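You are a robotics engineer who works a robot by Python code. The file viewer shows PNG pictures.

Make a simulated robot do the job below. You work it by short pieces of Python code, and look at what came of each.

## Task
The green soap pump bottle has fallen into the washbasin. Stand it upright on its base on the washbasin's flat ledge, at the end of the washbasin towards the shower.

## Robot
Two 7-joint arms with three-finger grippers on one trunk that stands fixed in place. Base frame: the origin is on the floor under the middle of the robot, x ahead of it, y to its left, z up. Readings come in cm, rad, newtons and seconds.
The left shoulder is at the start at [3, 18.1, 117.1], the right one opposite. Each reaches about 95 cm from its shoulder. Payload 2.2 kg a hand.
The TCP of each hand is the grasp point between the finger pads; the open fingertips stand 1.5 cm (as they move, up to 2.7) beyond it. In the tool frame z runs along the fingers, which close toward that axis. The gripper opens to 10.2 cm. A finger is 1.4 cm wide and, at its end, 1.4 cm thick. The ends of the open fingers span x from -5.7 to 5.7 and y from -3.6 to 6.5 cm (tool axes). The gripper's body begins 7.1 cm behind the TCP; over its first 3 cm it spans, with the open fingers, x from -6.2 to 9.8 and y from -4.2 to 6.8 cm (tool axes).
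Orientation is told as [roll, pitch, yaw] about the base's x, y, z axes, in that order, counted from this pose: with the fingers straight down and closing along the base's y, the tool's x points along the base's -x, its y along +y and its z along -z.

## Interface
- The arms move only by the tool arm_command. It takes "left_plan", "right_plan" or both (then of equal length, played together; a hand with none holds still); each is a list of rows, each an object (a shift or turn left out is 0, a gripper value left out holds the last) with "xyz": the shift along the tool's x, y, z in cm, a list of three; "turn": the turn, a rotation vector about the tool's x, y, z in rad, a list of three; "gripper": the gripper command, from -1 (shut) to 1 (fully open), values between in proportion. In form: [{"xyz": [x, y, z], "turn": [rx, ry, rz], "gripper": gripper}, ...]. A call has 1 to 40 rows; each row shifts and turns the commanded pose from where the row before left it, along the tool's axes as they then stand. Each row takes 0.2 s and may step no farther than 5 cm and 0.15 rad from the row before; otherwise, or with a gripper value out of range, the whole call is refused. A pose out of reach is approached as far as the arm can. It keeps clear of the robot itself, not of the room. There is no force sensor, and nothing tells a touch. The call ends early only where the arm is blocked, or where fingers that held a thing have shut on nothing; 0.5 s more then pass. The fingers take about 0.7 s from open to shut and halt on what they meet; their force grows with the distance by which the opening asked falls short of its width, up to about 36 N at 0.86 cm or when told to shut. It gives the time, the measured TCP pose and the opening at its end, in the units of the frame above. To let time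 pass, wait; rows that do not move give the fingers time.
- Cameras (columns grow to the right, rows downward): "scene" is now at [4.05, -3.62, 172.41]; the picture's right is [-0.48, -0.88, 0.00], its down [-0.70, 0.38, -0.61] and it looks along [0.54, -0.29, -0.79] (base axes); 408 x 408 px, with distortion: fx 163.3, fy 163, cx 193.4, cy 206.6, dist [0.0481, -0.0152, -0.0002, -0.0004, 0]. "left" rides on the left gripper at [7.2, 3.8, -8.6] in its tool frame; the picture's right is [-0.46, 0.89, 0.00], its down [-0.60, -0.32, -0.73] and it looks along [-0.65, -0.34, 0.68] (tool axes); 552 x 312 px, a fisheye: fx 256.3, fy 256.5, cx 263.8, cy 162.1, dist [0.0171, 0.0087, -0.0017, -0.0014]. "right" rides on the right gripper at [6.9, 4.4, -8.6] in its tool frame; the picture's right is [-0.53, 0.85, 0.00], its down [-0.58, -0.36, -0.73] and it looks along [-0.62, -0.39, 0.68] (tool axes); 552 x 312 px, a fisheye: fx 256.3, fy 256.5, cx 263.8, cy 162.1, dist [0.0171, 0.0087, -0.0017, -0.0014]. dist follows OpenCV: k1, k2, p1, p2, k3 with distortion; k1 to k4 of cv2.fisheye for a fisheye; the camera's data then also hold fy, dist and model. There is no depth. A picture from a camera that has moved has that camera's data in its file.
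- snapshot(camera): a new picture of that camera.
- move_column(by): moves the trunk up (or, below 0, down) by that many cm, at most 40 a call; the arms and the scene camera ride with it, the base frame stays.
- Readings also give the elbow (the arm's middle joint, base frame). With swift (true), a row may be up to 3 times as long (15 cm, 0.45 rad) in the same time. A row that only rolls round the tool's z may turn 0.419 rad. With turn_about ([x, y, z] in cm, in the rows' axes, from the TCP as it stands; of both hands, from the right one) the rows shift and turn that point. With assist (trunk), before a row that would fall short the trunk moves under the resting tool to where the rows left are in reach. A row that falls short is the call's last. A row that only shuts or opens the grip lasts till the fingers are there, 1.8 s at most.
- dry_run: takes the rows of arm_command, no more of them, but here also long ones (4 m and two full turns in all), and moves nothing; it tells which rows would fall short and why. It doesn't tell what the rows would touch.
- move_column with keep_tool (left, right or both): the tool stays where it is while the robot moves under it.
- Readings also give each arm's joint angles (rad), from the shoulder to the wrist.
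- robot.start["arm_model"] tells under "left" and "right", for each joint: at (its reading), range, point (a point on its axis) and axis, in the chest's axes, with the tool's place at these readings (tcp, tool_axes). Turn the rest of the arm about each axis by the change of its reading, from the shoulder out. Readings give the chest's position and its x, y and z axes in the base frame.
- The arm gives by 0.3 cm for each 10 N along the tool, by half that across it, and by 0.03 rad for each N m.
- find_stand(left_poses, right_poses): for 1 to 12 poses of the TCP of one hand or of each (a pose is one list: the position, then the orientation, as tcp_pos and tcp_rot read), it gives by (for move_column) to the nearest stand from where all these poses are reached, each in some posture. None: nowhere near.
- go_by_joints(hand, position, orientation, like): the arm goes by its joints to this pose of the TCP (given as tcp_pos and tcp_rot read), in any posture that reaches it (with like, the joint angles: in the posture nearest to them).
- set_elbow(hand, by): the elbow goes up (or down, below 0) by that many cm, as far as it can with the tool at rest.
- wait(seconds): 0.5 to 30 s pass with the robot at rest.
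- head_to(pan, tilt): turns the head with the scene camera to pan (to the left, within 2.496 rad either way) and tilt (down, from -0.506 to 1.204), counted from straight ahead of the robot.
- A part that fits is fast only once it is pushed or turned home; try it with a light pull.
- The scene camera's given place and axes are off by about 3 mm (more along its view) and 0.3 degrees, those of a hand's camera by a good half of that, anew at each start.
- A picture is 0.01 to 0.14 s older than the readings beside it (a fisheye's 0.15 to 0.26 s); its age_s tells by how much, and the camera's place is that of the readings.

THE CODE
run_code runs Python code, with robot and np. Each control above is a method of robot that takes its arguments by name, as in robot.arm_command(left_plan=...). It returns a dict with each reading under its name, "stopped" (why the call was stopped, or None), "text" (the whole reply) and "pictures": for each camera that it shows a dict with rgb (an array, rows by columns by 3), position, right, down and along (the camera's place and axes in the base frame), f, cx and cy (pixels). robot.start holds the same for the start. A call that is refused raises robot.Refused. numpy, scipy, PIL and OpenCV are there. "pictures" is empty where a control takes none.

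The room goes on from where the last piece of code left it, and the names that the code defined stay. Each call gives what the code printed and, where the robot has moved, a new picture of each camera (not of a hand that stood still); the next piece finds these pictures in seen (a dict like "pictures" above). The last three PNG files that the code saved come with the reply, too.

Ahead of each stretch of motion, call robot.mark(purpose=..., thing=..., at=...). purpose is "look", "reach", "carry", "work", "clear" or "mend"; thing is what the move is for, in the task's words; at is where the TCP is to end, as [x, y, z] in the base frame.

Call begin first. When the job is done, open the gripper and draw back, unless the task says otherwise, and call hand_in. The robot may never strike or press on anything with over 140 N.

Request:
begin()

```text
The code runs in /workdir/runs/start0.
clock: 0.0
left_tcp_pos: [55.92, 34.2, 120.57]
left_tcp_rot: [0.001, 0.001, -0.001]
left_width: 9.99
left_joint angles: [0.112, 0.454, -0.106, 1.41, -0.356, 1.356, -0.04]
left_elbow: [20.84, 31.56, 147.69]
right_tcp_pos: [39.38, -46.53, 114.26]
right_tcp_rot: [-0.001, 0.002, -0.001]
right_width: 9.97
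right_joint angles: [0.499, 0.005, 0.18, 1.719, -0.346, 1.089, -0.361]
right_elbow: [9.46, -34.23, 150.2]
trunk travel left (down, up): [-25.5, 28.5]
chest position: [0.25, 0.03, 116.95]
chest axes: [[1.0, 0.0, -0.0027], [0.0, 1.0, 0.0003], [0.0027, -0.0003, 1.0]]
head pan, tilt: [-0.496, 0.909]
at 0 s; pictures: scene, right, left
```

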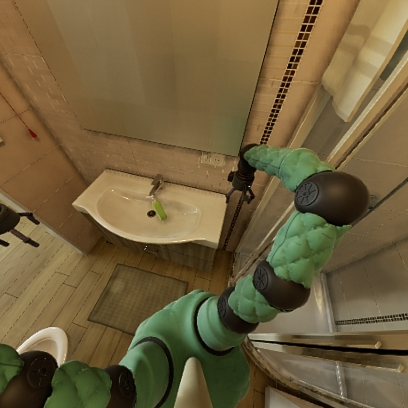

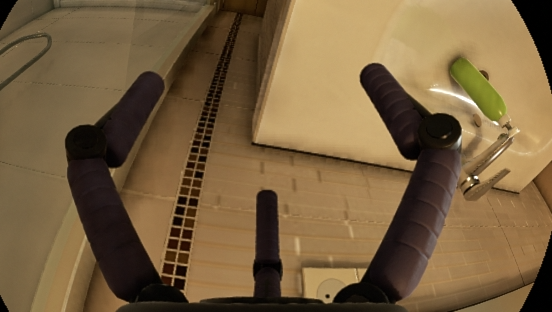

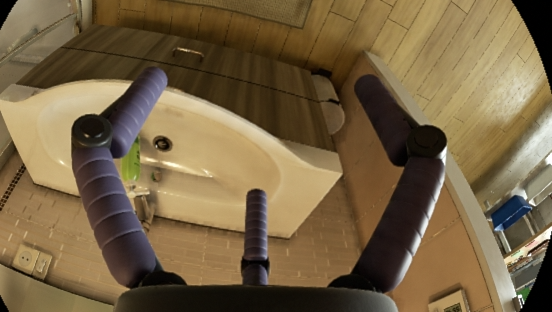

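```python
import cv2, json
from PIL import Image
S=robot.start
print(S.keys())
for k,v in S['pictures'].items():
    print(k,{a:b for a,b in v.items() if a!='rgb'})
print(S['arm_model'])
def up(img,box,s,name):
    x0,y0,x1,y1=box
    im=Image.fromarray(img[y0:y1,x0:x1]).resize(((x1-x0)*s,(y1-y0)*s),Image.BICUBIC)
    im.save(name)
P0=S['pictures']
up(P0['scene']['rgb'],(50,130,270,290),5,'a.png')
up(P0['right']['rgb'],(232,0,552,240),4,'b.png')
up(P0['left']['rgb'],(0,40,360,280),3,'c.png')
```

```text
dict_keys(['stopped', 'text', 'clock', 'left_tcp_pos', 'left_tcp_rot', 'left_width', 'left_joint angles', 'left_elbow', 'right_tcp_pos', 'right_tcp_rot', 'right_width', 'right_joint angles', 'right_elbow', 'trunk travel left (down, up)', 'chest position', 'chest axes', 'head pan, tilt', 'pictures', 'arm_model'])
scene {'position': array([  4.05,  -3.62, 172.41]), 'right': array([-0.4755, -0.8797,  0.001 ]), 'down': array([-0.6959,  0.3754, -0.6122]), 'along': array([ 0.5382, -0.2918, -0.7907]), 'f': 163.3, 'cx': 193.4, 'cy': 206.6, 'fy': 163.0, 'dist': array([ 0.0481, -0.0152, -0.0002, -0.0004,  0.    ]), 'model': 'radial', 'age_s': 0.051}
right {'position': array([ 32.55, -42.18, 122.93]), 'right': array([ 0.5343,  0.8452, -0.0014]), 'down': array([ 0.578 , -0.3643,  0.7302]), 'along': array([ 0.6167, -0.391 , -0.6832]), 'f': 256.3, 'cx': 263.8, 'cy': 162.1, 'fy': 256.5, 'dist': array([ 0.0171,  0.0087, -0.0017, -0.0014]), 'model': 'fisheye', 'age_s': 0.203}
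left {'position': array([ 48.71,  37.79, 129.13]), 'right': array([0.4651, 0.8853, 0.0012]), 'down': array([ 0.6048, -0.3187,  0.7299]), 'along': array([ 0.6465, -0.3388, -0.6836]), 'f': 256.3, 'cx': 263.8, 'cy': 162.1, 'fy': 256.5, 'dist': array([ 0.0171,  0.0087, -0.0017, -0.0014]), 'model': 'fisheye', 'age_s': 0.207}
{'left': {'at': [0.1124, 0.45309, -0.10577, 1.40988, -0.35605, 1.35542, -0.04067], 'range': [[-2.25147, 2.25147], [-1.46608, 2.05949], [-0.45379, 1.65806], [0.03491, 2.56563], [-2.86234, 2.86234], [-2.00713, 2.00713], [-3.00197, 3.00197]], 'point': [[2.73, 12.41, -15.6], [2.69, 18.16, 0.14], [10.79, 24.8, 15.65], [20.63, 31.45, 30.61], [32.13, 33.24, 31.78], [55.09, 34.18, 26.86], [55.12, 34.18, 19.86]], 'axis': [[-0.0025, 0.3432, 0.9393], [-0.1113, 0.9333, -0.3413], [-0.1113, 0.9333, -0.3413], [-0.1113, 0.9333, -0.3413], [-0.977, -0.0399, 0.2094], [-0.0409, 0.9992, -0.0005], [-0.0045, 0.0003, 1.0]], 'slides': [False, False, False, False, False, False, False], 'tcp': [55.19, 34.17, 4.01], 'tool_axes': [[-1.0, -0.0002, -0.0045], [-0.0002, 1.0, -0.0003], [0.0045, -0.0003, -1.0]]}, 'right': {'at': [0.49969, 0.00454, 0.17942, 1.71985, -0.34558, 1.08856, -0.36163], 'range': [[-2.25147, 2.25147], [-1.46608, 2.05949], [-0.45379, 1.65806], [0.03491, 2.56563], [-2.86234, 2.86234], [-2.00713, 2.00713], [-3.00197, 3.00197]], 'point': [[2.73, -12.35, -15.59], [2.69, -18.09, 0.15], [2.71, -24.54, 17.72], [8.96, -33.83, 33.2], [19.23, -39.09, 31.29], [38.75, -46.45, 20.47], [38.78, -46.46, 13.47]], 'axis': [[0.0025, 0.3426, -0.9395], [0.4784, 0.8246, 0.302], [0.4784, 0.8246, 0.302], [0.4784, 0.8246, 0.302], [0.8307, -0.3135, -0.46], [0.3537, 0.9354, 0.0014], [0.0043, -0.0002, -1.0]], 'slides': [False, False, False, False, False, False, False], 'tcp': [38.85, -46.46, -2.38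], 'tool_axes': [[-1.0, -0.0001, -0.0043], [-0.0001, 1.0, -0.0002], [0.0043, -0.0002, -1.0]]}}
at 0 s; pictures: a.png, b.png, c.png
```

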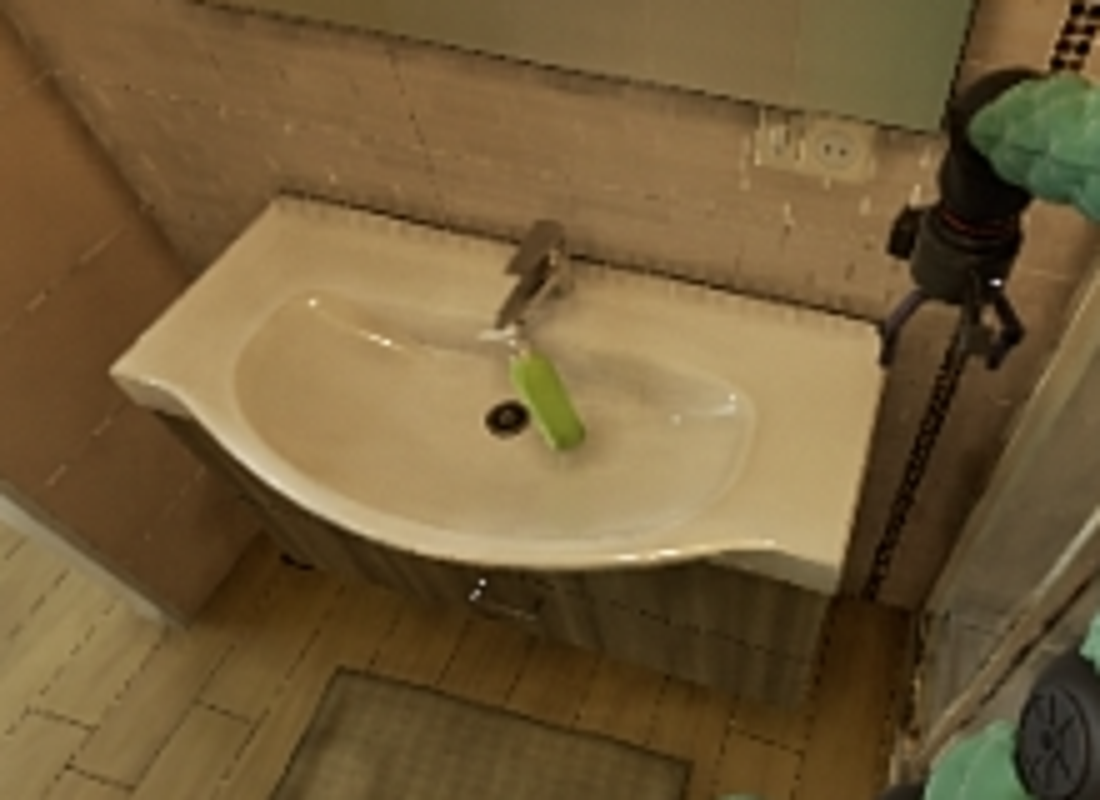

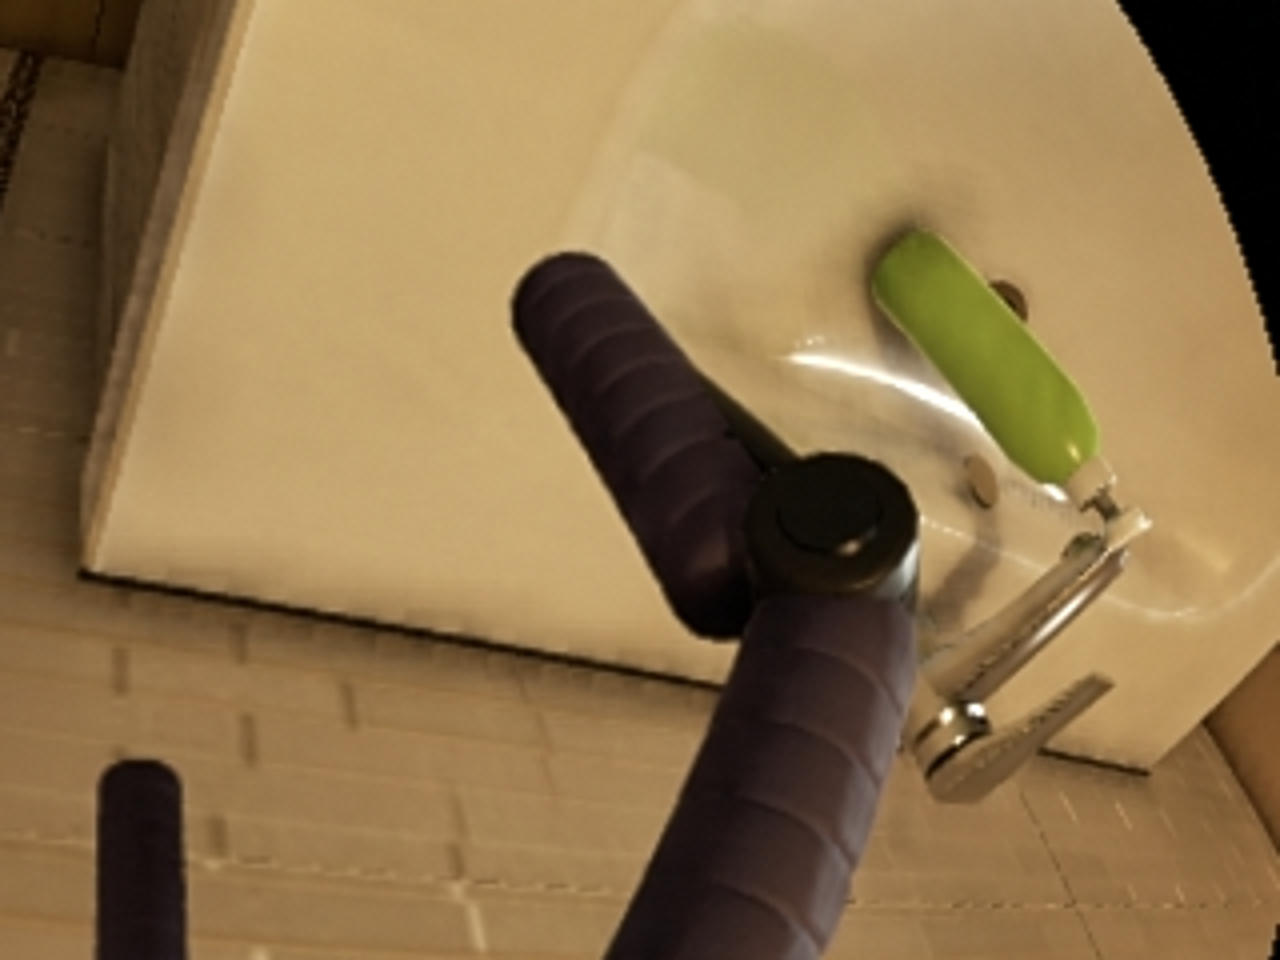

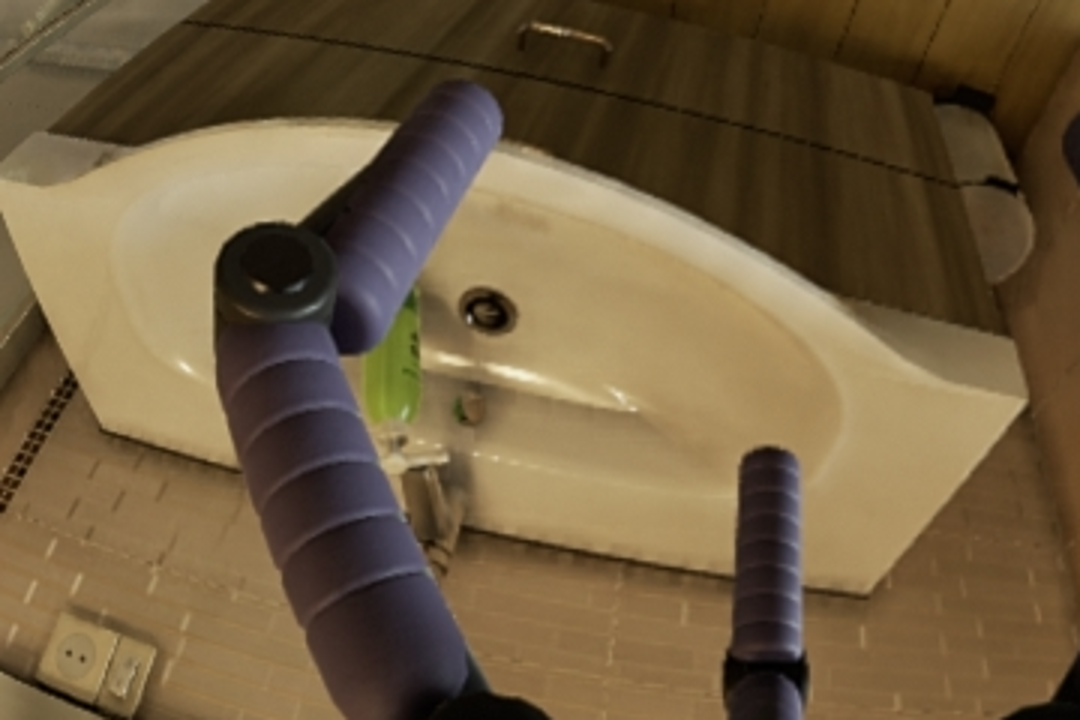

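```python
from scipy.spatial.transform import Rotation as Rot
np.set_printoptions(precision=3,suppress=True,linewidth=150)
def KD(c):
    K=np.array([[c['f'],0,c['cx']],[0,c['fy'],c['cy']],[0,0,1.]]);return K,np.array(c['dist'],float)
def Rc(c): return np.array([c['right'],c['down'],c['along']],float)
def ray(c,uv):
    K,D=KD(c);p=np.array([[uv]],float)
    n=(cv2.fisheye.undistortPoints(p,K,D) if c['model']=='fisheye' else cv2.undistortPointsIter(p,K,D,None,None,(3,100,1e-9)))[0,0]
    d=Rc(c).T@np.array([n[0],n[1],1]);return np.array(c['position'],float),d/np.linalg.norm(d)
def proj(c,X):
    X=np.atleast_2d(np.array(X,float));K,D=KD(c)
    Y=(X-c['position'])@Rc(c).T
    if c['model']=='fisheye':
        r=np.hypot(Y[:,0],Y[:,1]);th=np.arctan2(r,Y[:,2])
        td=th*(1+D[0]*th**2+D[1]*th**4+D[2]*th**6+D[3]*th**8)
        return np.c_[K[0,0]*td*Y[:,0]/r+K[0,2],K[1,1]*td*Y[:,1]/r+K[1,2]]
    return cv2.projectPoints(Y,np.zeros(3),np.zeros(3),K,D)[0][:,0]
def tri(obs):
    A=np.zeros((3,3));b=np.zeros(3)
    for c,uv in obs:
        o,d=ray(c,uv);M=np.eye(3)-np.outer(d,d);A+=M;b+=M@o
    X=np.linalg.solve(A,b)
    return X,[np.round(proj(c,X)[0]-uv,1) for c,uv in obs]
def onz(c,uv,z):
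    o,d=ray(c,uv);return o+d*(z-o[2])/d[2]
sc,rc,lc=P0['scene'],P0['right'],P0['left']
fa=lambda x,y:(50+(x+.5)/5-.5,130+(y+.5)/5-.5)
fb=lambda x,y:(232+(x+.5)/4-.5,(y+.5)/4-.5)
fc=lambda x,y:((x+.5)/3-.5,40+(y+.5)/3-.5)
print('back right',tri([(sc,fa(882,325)),(rc,fb(92,572)),(lc,fc(102,428))]))
print('back left',tri([(sc,fa(279,193)),(rc,fb(1148,770)),(lc,fc(868,594))]))
print('front left',tri([(sc,fa(111,373)),(lc,fc(1026,400))]))
print('drain',tri([(sc,fa(507,418)),(lc,fc(487,311))]))
print('neck',tri([(sc,fa(521,350)),(rc,fb(1088,478)),(lc,fc(393,432))]))
print('nozzle tip',tri([(sc,fa(481,336)),(rc,fb(1146,520)),(lc,fc(447,459))]))
print('bottom',tri([(sc,fa(570,442)),(rc,fb(897,258))]))
print('lever tip',tri([(sc,fa(514,270)),(rc,fb(1105,682))]))
print('spout tip',tri([(sc,fa(505,322)),(rc,fb(1115,555))]))
up(sc['rgb'],(135,165,185,230),16,'a.png')
up(rc['rgb'],(435,45,535,205),7,'b.png')
up(lc['rgb'],(105,125,185,240),9,'c.png')
```

```text
back right (array([ 58.781, -59.846,  88.505]), [array([1.5, 0.6]), array([4.4, 0. ]), array([0.6, 1. ])])
back left (array([126.467,   7.438,  88.433]), [array([0.6, 0.4]), array([0.3, 0.5]), array([0.8, 0.4])])
front left (array([99.617, 33.105, 88.713]), [array([0.1, 0.1]), array([0.1, 0.2])])
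drain (array([76.644, -9.21 , 78.521]), [array([0.1, 0.3]), array([0.1, 0.8])])
neck (array([ 74.527, -13.473,  92.921]), [array([0.2, 0.6]), array([0.3, 1.3]), array([0.3, 0.4])])
nozzle tip (array([78.177, -9.739, 94.238]), [array([0.1, 0.3]), array([0.3, 1. ]), array([ 0.2, -0.2])])
bottom (array([ 69.598, -15.609,  77.438]), [array([0. , 0.1]), array([0.1, 0.3])])
lever tip (array([ 81.136, -16.229, 100.02 ]), [array([-0. ,  0.5]), array([-0.2,  1.7])])
spout tip (array([ 77.961, -12.962,  95.364]), [array([0. , 0.3]), array([-0. ,  0.9])])
at 0 s; pictures: a.png, b.png, c.png
```

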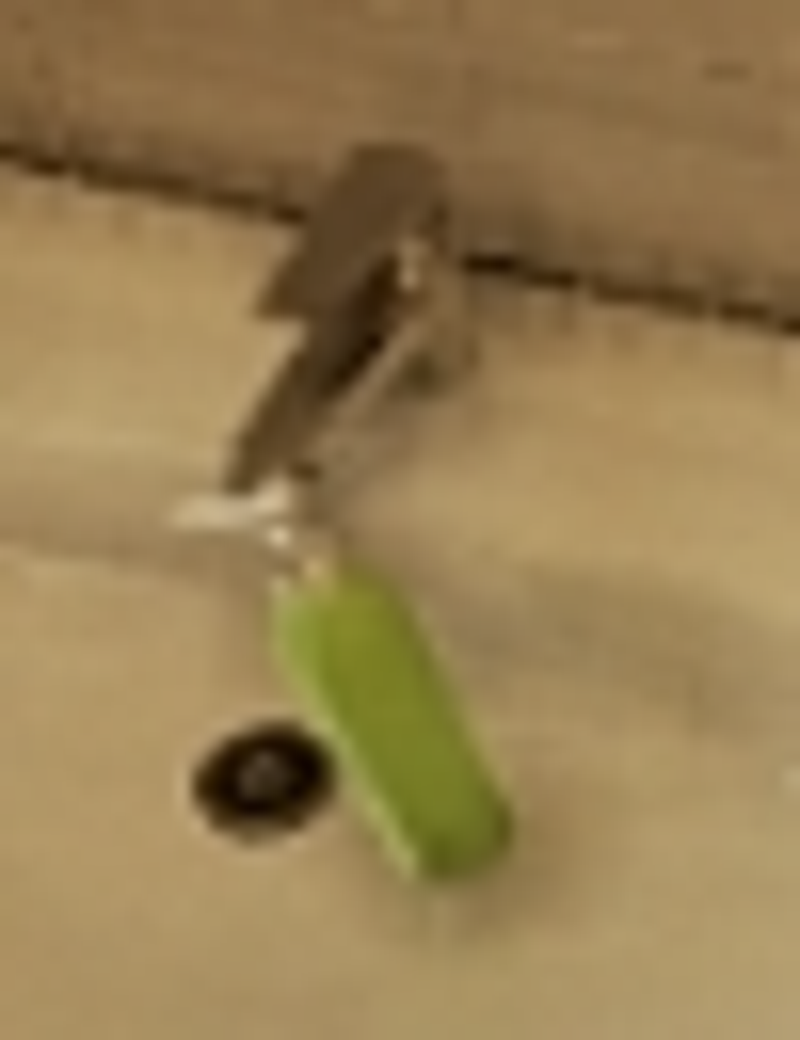

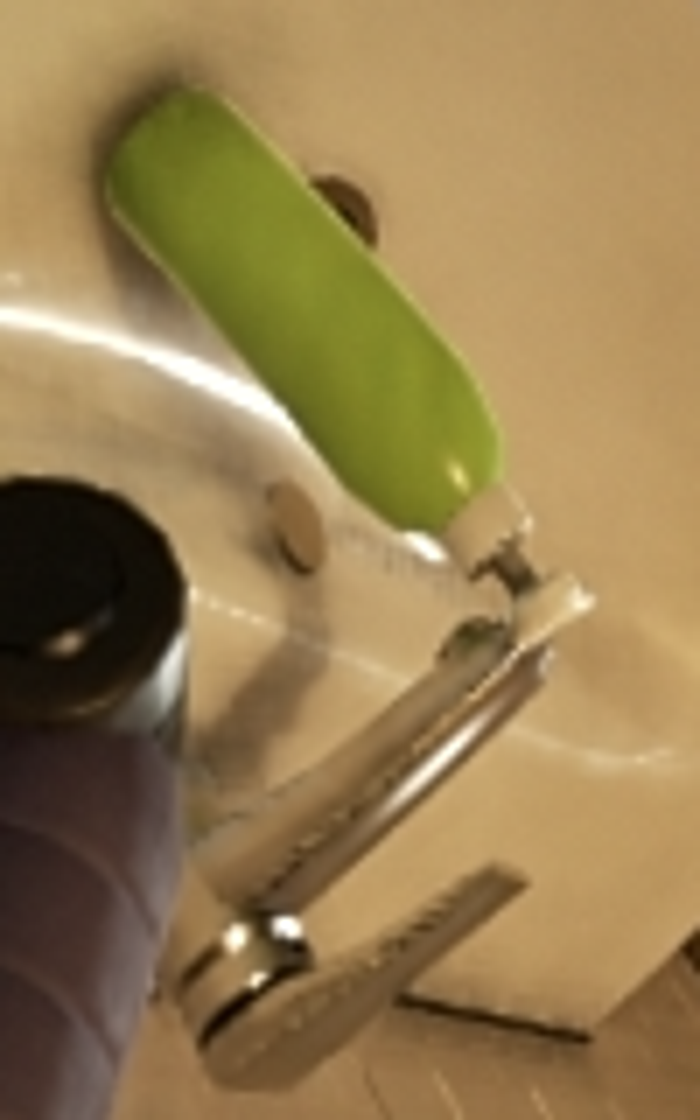

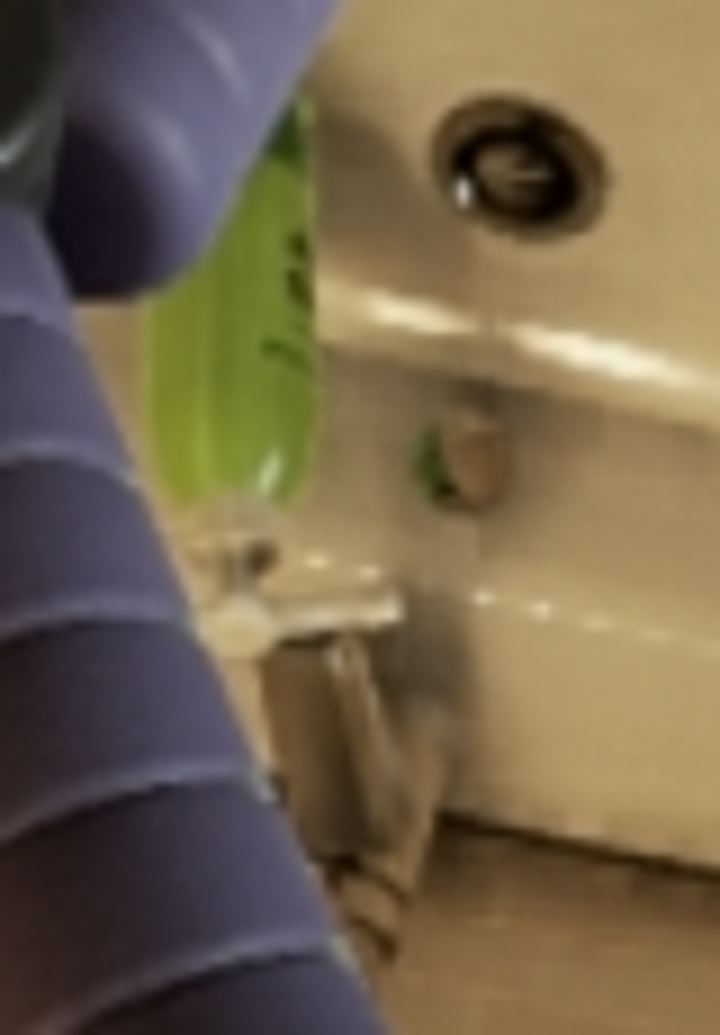

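```python
O=np.array([58.8,-59.8,0]);U=np.array([126.467-58.781,7.438+59.846,0]);U/=np.linalg.norm(U);V=np.array([-U[1],U[0],0]);Z=np.array([0,0,1.])
def B(u,v,z): return O+u*U+v*V+z*Z
def toB(X): X=np.array(X)-O;return np.stack([X@U,X@V,X@Z],-1)
print(U,V)
def ortho(c,z,ur=(-30,110),vr=(-10,70),s=7):
    us=np.arange(ur[1],ur[0],-1/s);vs=np.arange(vr[0],vr[1],1/s)
    uu,vv=np.meshgrid(us,vs);X=O+uu.reshape(-1,1)*U+vv.reshape(-1,1)*V+z*Z
    p=proj(c,X).reshape(len(vs),len(us),2).astype(np.float32)
    im=cv2.remap(np.ascontiguousarray(c['rgb']),p[...,0],p[...,1],cv2.INTER_CUBIC)
    for u in range(ur[0],ur[1],10):
        for v in range(vr[0],vr[1],10):
            q=(int((ur[1]-u)*s),int((v-vr[0])*s));cv2.circle(im,q,2,(0,0,255),-1)
            cv2.putText(im,f'{u},{v}',q,0,.35,(0,0,255))
    return im
Image.fromarray(ortho(sc,88.5)).save('a.png')
Image.fromarray(ortho(rc,88.5)).save('b.png')
Image.fromarray(ortho(lc,88.5)).save('c.png')
for n,X in dict(neck=[74.5,-13.47,92.9],bot=[69.6,-15.6,77.4],spout=[78,-13,95.4],lever=[81.1,-16.2,100],noz=[78.2,-9.7,94.2],drain=[76.6,-9.2,78.5],rs=[3,-18.1,117],ls=[3,18.1,117],rt=S['right_tcp_pos'],lt=S['left_tcp_pos'],relb=S['right_elbow']).items(): print(n,toB(X))
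```

```text
[0.709 0.705 0.   ] [-0.705  0.709  0.   ]
neck [43.797 21.789 92.9  ]
bot [38.82  23.733 77.4  ]
spout [46.611 19.655 95.4  ]
lever [ 46.553  15.2   100.   ]
noz [49.079 21.854 94.2  ]
drain [48.297 23.337 78.5  ]
rs [-10.176  68.913 117.   ]
ls [ 15.345  94.586 117.   ]
rt [ -4.418  23.102 114.26 ]
lt [ 64.227  68.696 120.57 ]
relb [-16.966  52.919 150.2  ]
at 0 s; pictures: a.png, b.png, c.png
```

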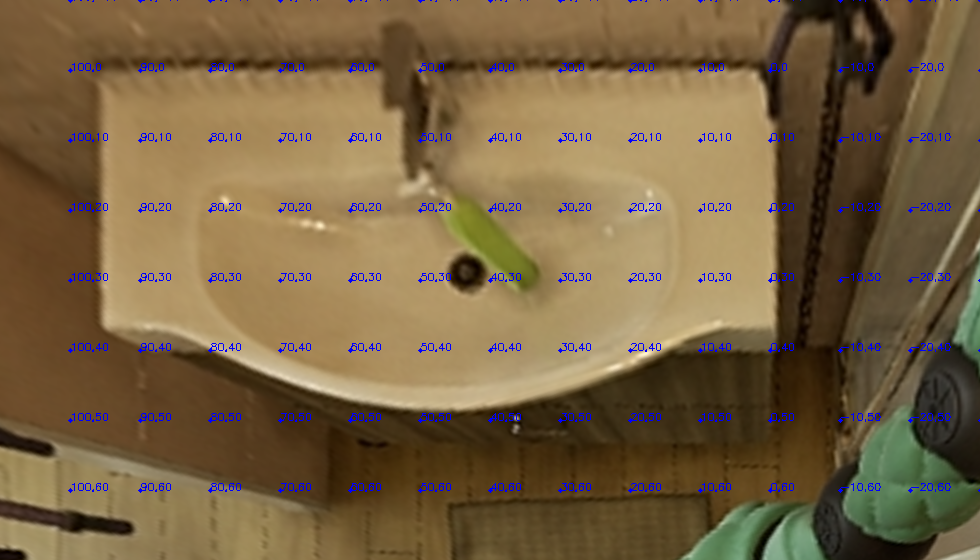

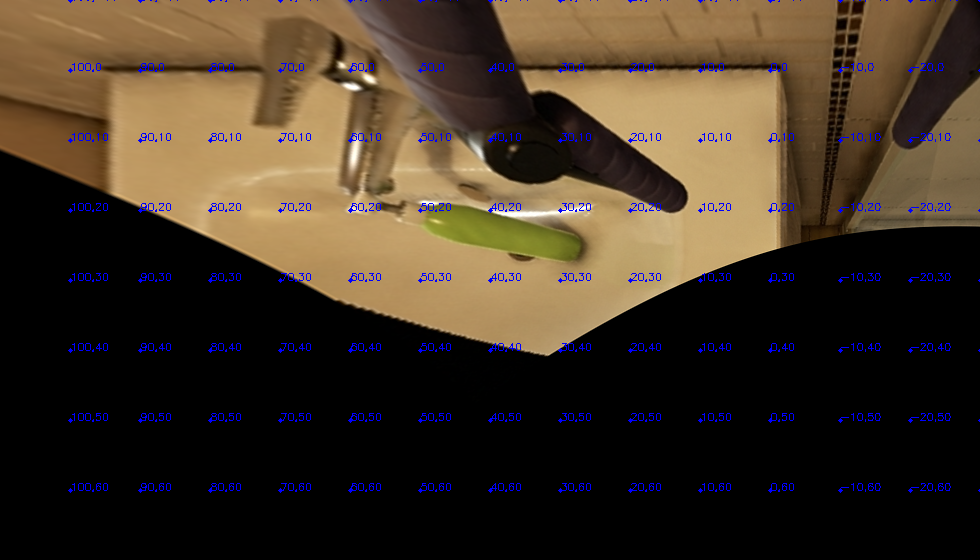

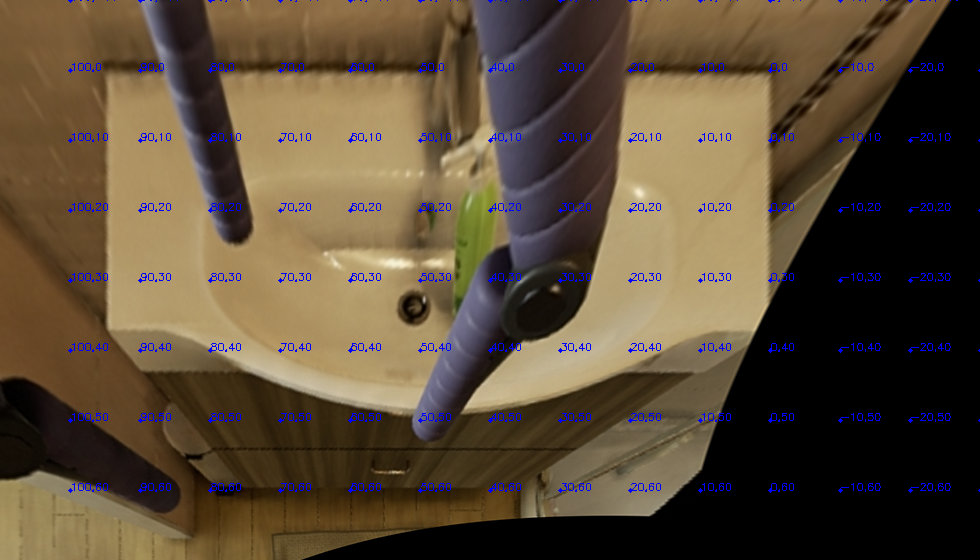

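```python
def gmask(c,box,s=8,th=None):
    x0,y0,x1,y1=box
    im=cv2.resize(np.ascontiguousarray(c['rgb'][y0:y1,x0:x1]),None,fx=s,fy=s,interpolation=cv2.INTER_CUBIC)
    f=im.astype(float);g=(f[...,1]-f[...,0])/(f[...,1]+f[...,0]+1)
    return im,g
boxes={'s':(140,175,180,230),'r':(440,50,530,150),'l':(110,125,160,205)}
cams={'s':sc,'r':rc,'l':lc}
out=[]
for k in boxes:
    im,g=gmask(cams[k],boxes[k])
    gg=np.clip((g+0.15)/0.25*255,0,255).astype(np.uint8)
    out.append(np.pad(np.dstack([gg]*3),((0,800-gg.shape[0]),(0,0),(0,0))))
Image.fromarray(np.hstack(out)).save('a.png')
```

```text
at 0 s; pictures: a.png
```

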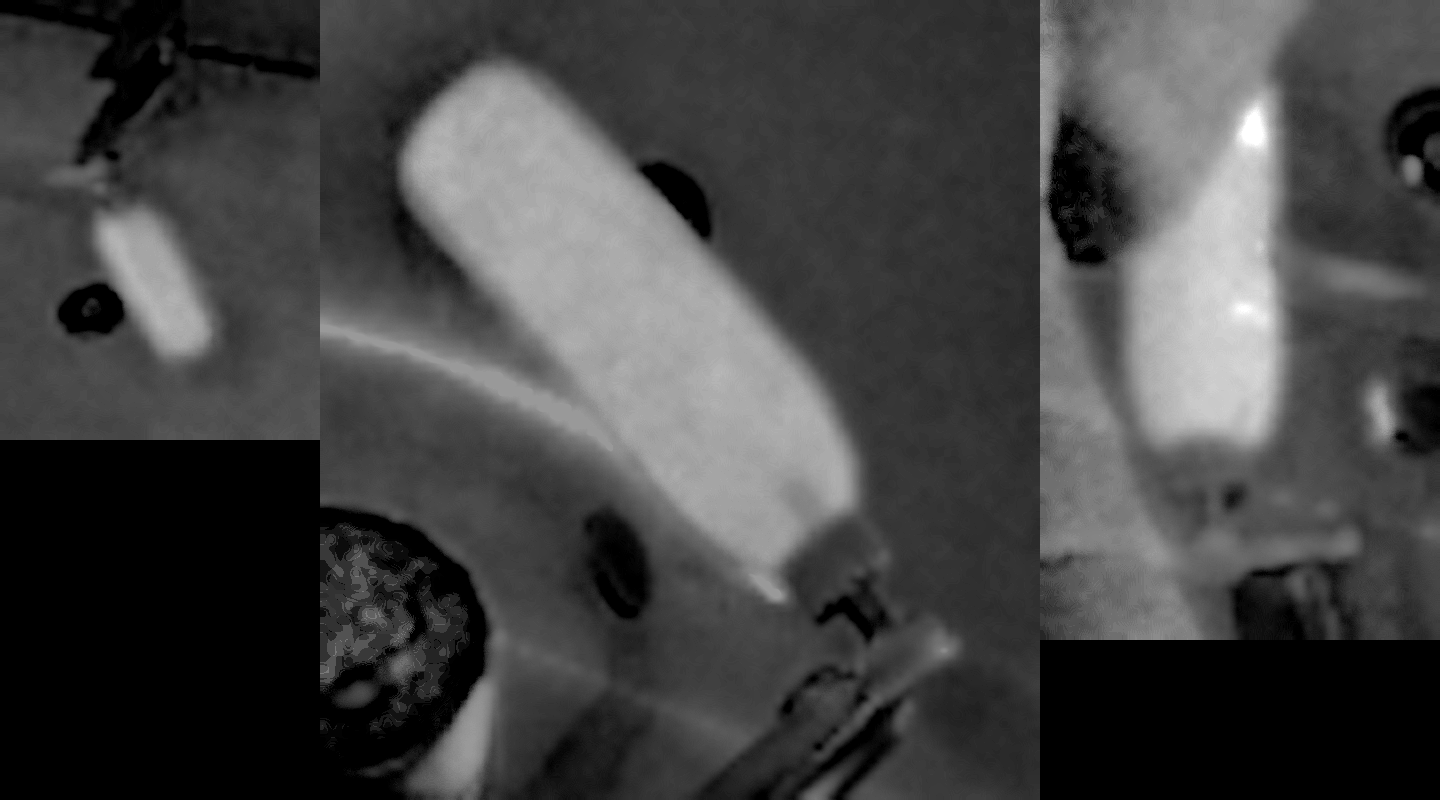

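```python
from scipy.optimize import least_squares
from scipy.spatial import ConvexHull
def contour(c,box,th,seed,s=8):
    im,g=gmask(c,box,s)
    m=(cv2.GaussianBlur(g,(0,0),2)>th).astype(np.uint8)
    m=cv2.morphologyEx(m,cv2.MORPH_OPEN,cv2.getStructuringElement(cv2.MORPH_ELLIPSE,(25,25)))
    n,l=cv2.connectedComponents(m);m=(l==l[seed[1],seed[0]]).astype(np.uint8)
    q=max(cv2.findContours(m,cv2.RETR_EXTERNAL,cv2.CHAIN_APPROX_NONE)[0],key=len)[:,0].astype(float)
    return q
tv=lambda v:v/255*.25-.15
qs=contour(sc,boxes['s'],tv(130),(150,280));qs=qs[qs[:,1]>222][::6]
qr=contour(rc,boxes['r'],tv(115),(300,300));qr=qr[(qr@np.array([.6,.8])<690)&~((qr[:,0]<330)&(qr[:,1]>380))][::12]
ql=contour(lc,boxes['l'],tv(140),(170,330));ql=ql[(ql[:,1]<425)&((ql[:,1]>280)|((ql[:,0]>230)&(ql[:,1]>120)))][::10]
cont={k:(q+.5)/8-.5+np.array(boxes[k][:2]) for k,q in dict(s=qs,r=qr,l=ql).items()}
def frame(p):
    ax=p[3]*U+p[4]*V+Z;ax/=np.linalg.norm(ax)
    e1=U-ax*(U@ax);e1/=np.linalg.norm(e1);e2=np.cross(ax,e1)
    a=np.cos(p[5])*e1+np.sin(p[5])*e2
    return B(*p[:3]),np.c_[a,np.cross(ax,a),ax]
def model(p,n=40,e=2):
    o,R=frame(p);a,b,L,tp=p[6:10]
    t=np.linspace(0,2*np.pi,n,endpoint=False);pts=[]
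    ct=np.sign(np.cos(t))*abs(np.cos(t))**(2/e);st=np.sign(np.sin(t))*abs(np.sin(t))**(2/e)
    for h,aa,bb in [(0,a*tp-.5,b*tp-.5),(.2,a*tp-.17,b*tp-.17),(.7,a*tp,b*tp),(L-4,a,b),(L-2.5,a*.96,b*.96),(L-1.2,a*.83,b*.85),(L,1.4,1.4)]:
        pts.append(np.c_[aa*ct,bb*st,np.full(n,h)])
    return np.vstack(pts)@R.T+o
def resid(p,obs,e=2):
    X=model(p,e=e);r=[]
    for c,q in obs:
        H=ConvexHull(proj(c,X)).equations
        r.append((q@H[:,:2].T+H[:,2]).max(1))
    return np.concatenate(r)
obs=[(cams[k],cont[k]) for k in cont]
for ph in (0,.8,1.6,2.4):
    f=least_squares(resid,[38.8,23.7,77.5,.32,-.12,ph,2.8,2.2,15.5,1],args=(obs,),loss='soft_l1',f_scale=.5,diff_step=1e-4)
    print(f.x,f.cost)
pb=f.x
def overlay(c,box,s,X,pts=None):
    im,_=gmask(c,box,s);im=im.copy()
    q=(proj(c,X)-np.array(box[:2])+.5)*s-.5
    h=q[ConvexHull(q).vertices];cv2.polylines(im,[h.round().astype(np.int32)],True,(255,0,0),1)
    if pts is not None:
        for w in (proj(c,pts)-np.array(box[:2])+.5)*s-.5: cv2.circle(im,tuple(w.round().astype(int)),2,(0,0,255),-1)
    return im
o,R=frame(pb)
out=[overlay(cams[k],boxes[k],8,model(pb),[o+R[:,2]*h for h in range(0,21)]) for k in boxes]
Image.fromarray(np.hstack([np.pad(i,((0,800-i.shape[0]),(0,0),(0,0))) for i in out])).save('a.png')
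```

```text
[37.73  22.356 79.214  0.494  0.009 -0.094  2.33   2.712 13.757  1.49 ] 143.7461579194718
[37.776 22.352 79.195  0.485  0.01   1.607  2.725  2.325 13.805  1.482] 143.38810306274962
[37.748 22.373 79.287  0.489  0.008  1.855  2.77   2.324 13.746  1.481] 143.88847415722793
[37.767 22.353 79.213  0.487  0.01   1.608  2.728  2.335 13.761  1.48 ] 143.39020128553216
at 0 s; pictures: a.png
```

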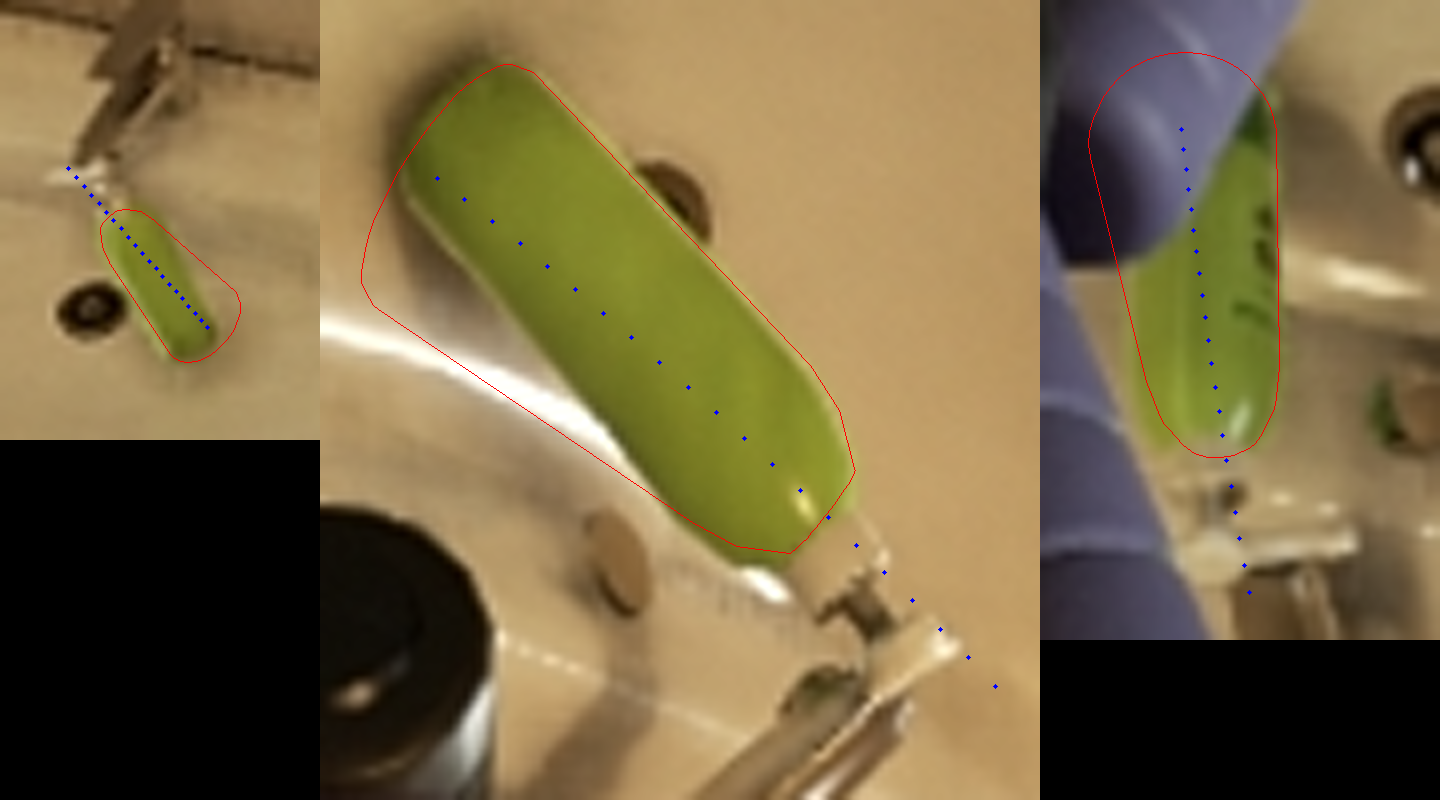

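```python
qr=contour(rc,boxes['r'],tv(115),(300,300))
keep=(qr@np.array([.6,.8])<690)&((qr[:,1]<300)|(qr[:,0]>345))
qr=qr[keep][::12]
cont['r']=(qr+.5)/8-.5+np.array(boxes['r'][:2])
ql=contour(lc,boxes['l'],tv(150),(170,330));ql=ql[(ql[:,1]<425)&(ql[:,0]>70)&(ql[:,0]<255)&((ql[:,1]>300)|((ql[:,0]>230)&(ql[:,1]>120)))][::10]
cont['l']=(ql+.5)/8-.5+np.array(boxes['l'][:2])
obs=[(cams[k],cont[k]) for k in cont]
best=None
for ph in (0,.8,1.6,2.4):
    f=least_squares(resid,[38.8,23.7,77.5,.32,-.12,ph+.01,2.8,2.2,15.5,1],args=(obs,),loss='soft_l1',f_scale=.5,diff_step=1e-4)
    print(f.x,f.cost)
    if best is None or f.cost<best.cost: best=f
pb=best.x
o,R=frame(pb)
out=[overlay(cams[k],boxes[k],8,model(pb),[o+R[:,2]*h for h in range(0,21)]) for k in boxes]
for im,q in zip(out,(qs,qr,ql)):
    for w in q: cv2.circle(im,tuple(w.astype(int)),1,(255,255,255),-1)
Image.fromarray(np.hstack([np.pad(i,((0,800-i.shape[0]),(0,0),(0,0))) for i in out])).save('a.png')
```

```text
[38.579 23.868 78.006  0.348 -0.133 -0.016  2.424  2.686 14.946  0.938] 9.312404318473805
[38.573 23.894 78.     0.349 -0.135  1.214  2.687  2.4   14.976  0.933] 9.053181305368916
[38.589 23.876 77.988  0.347 -0.134  1.435  2.69   2.42  14.964  0.932] 8.972640892192238
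[38.593 23.876 77.981  0.346 -0.133  1.434  2.69   2.418 14.973  0.931] 8.973432414621357
at 0 s; pictures: a.png
```

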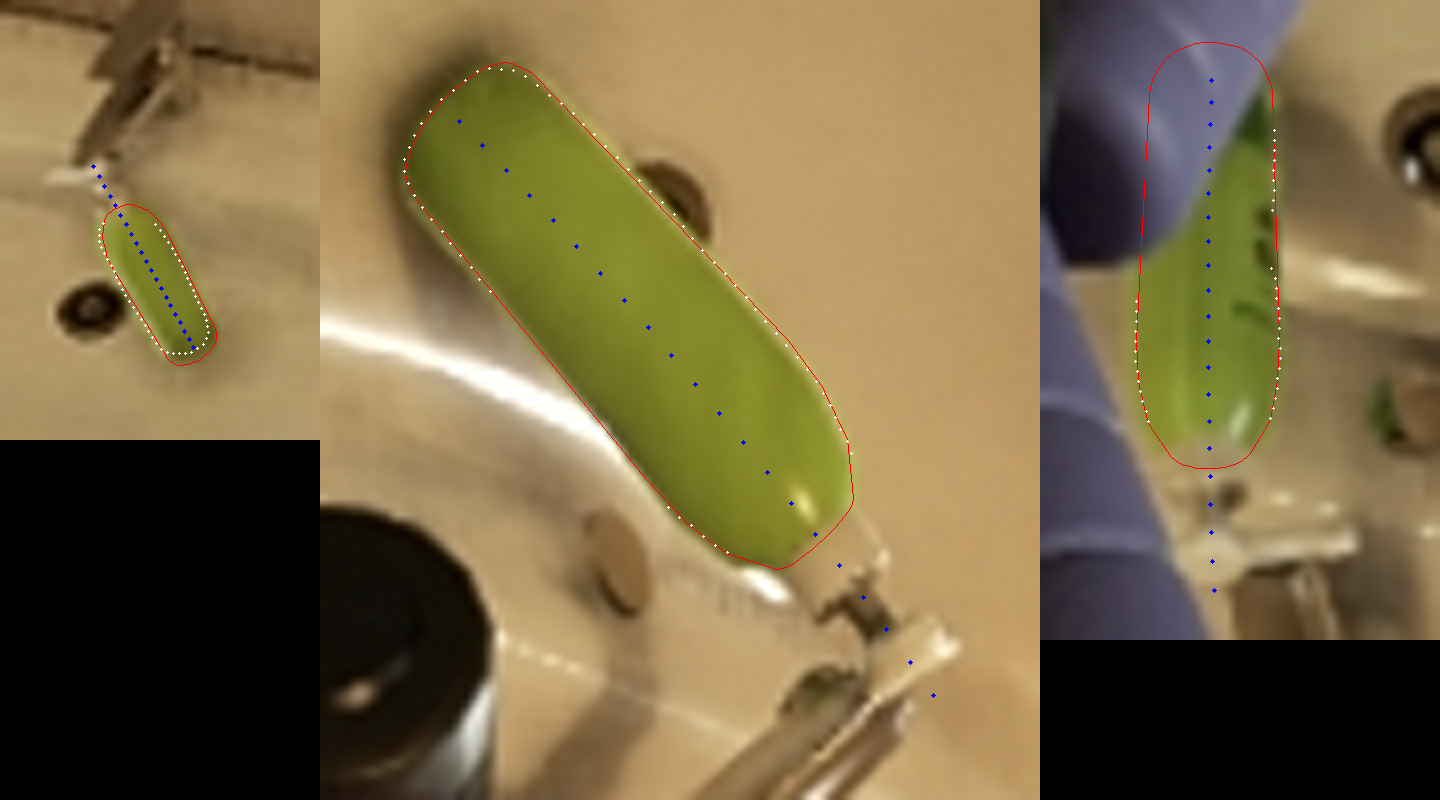

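```python
up(sc['rgb'],(0,0,408,408),3,'a.png')
Image.fromarray(ortho(sc,0,ur=(-110,60),vr=(-20,150),s=6)).save('b.png')
R0=np.diag([-1.,1,-1])
def Rtool(rpy): return Rot.from_euler('xyz',rpy).as_matrix()@R0
def rpy_of(R): return Rot.from_matrix(R@R0.T).as_euler('xyz')
Rt=Rtool(S['right_tcp_rot']);pt=np.array(S['right_tcp_pos'])
im=cv2.resize(rc['rgb'],None,fx=3,fy=3,interpolation=cv2.INTER_CUBIC)
for a in (90,210,330):
    for z in np.arange(1.5,-4.6,-1):
        for r,col in ((5.8,(255,0,0)),(5.1,(0,255,0))):
            q=(proj(rc,pt+Rt@np.array([r*np.cos(np.radians(a)),r*np.sin(np.radians(a)),z]))[0]+.5)*3-.5
            cv2.circle(im,tuple(q.round().astype(int)),3,col,-1)
Image.fromarray(im).save('c.png')
```

```text
at 0 s; pictures: a.png, b.png, c.png
```

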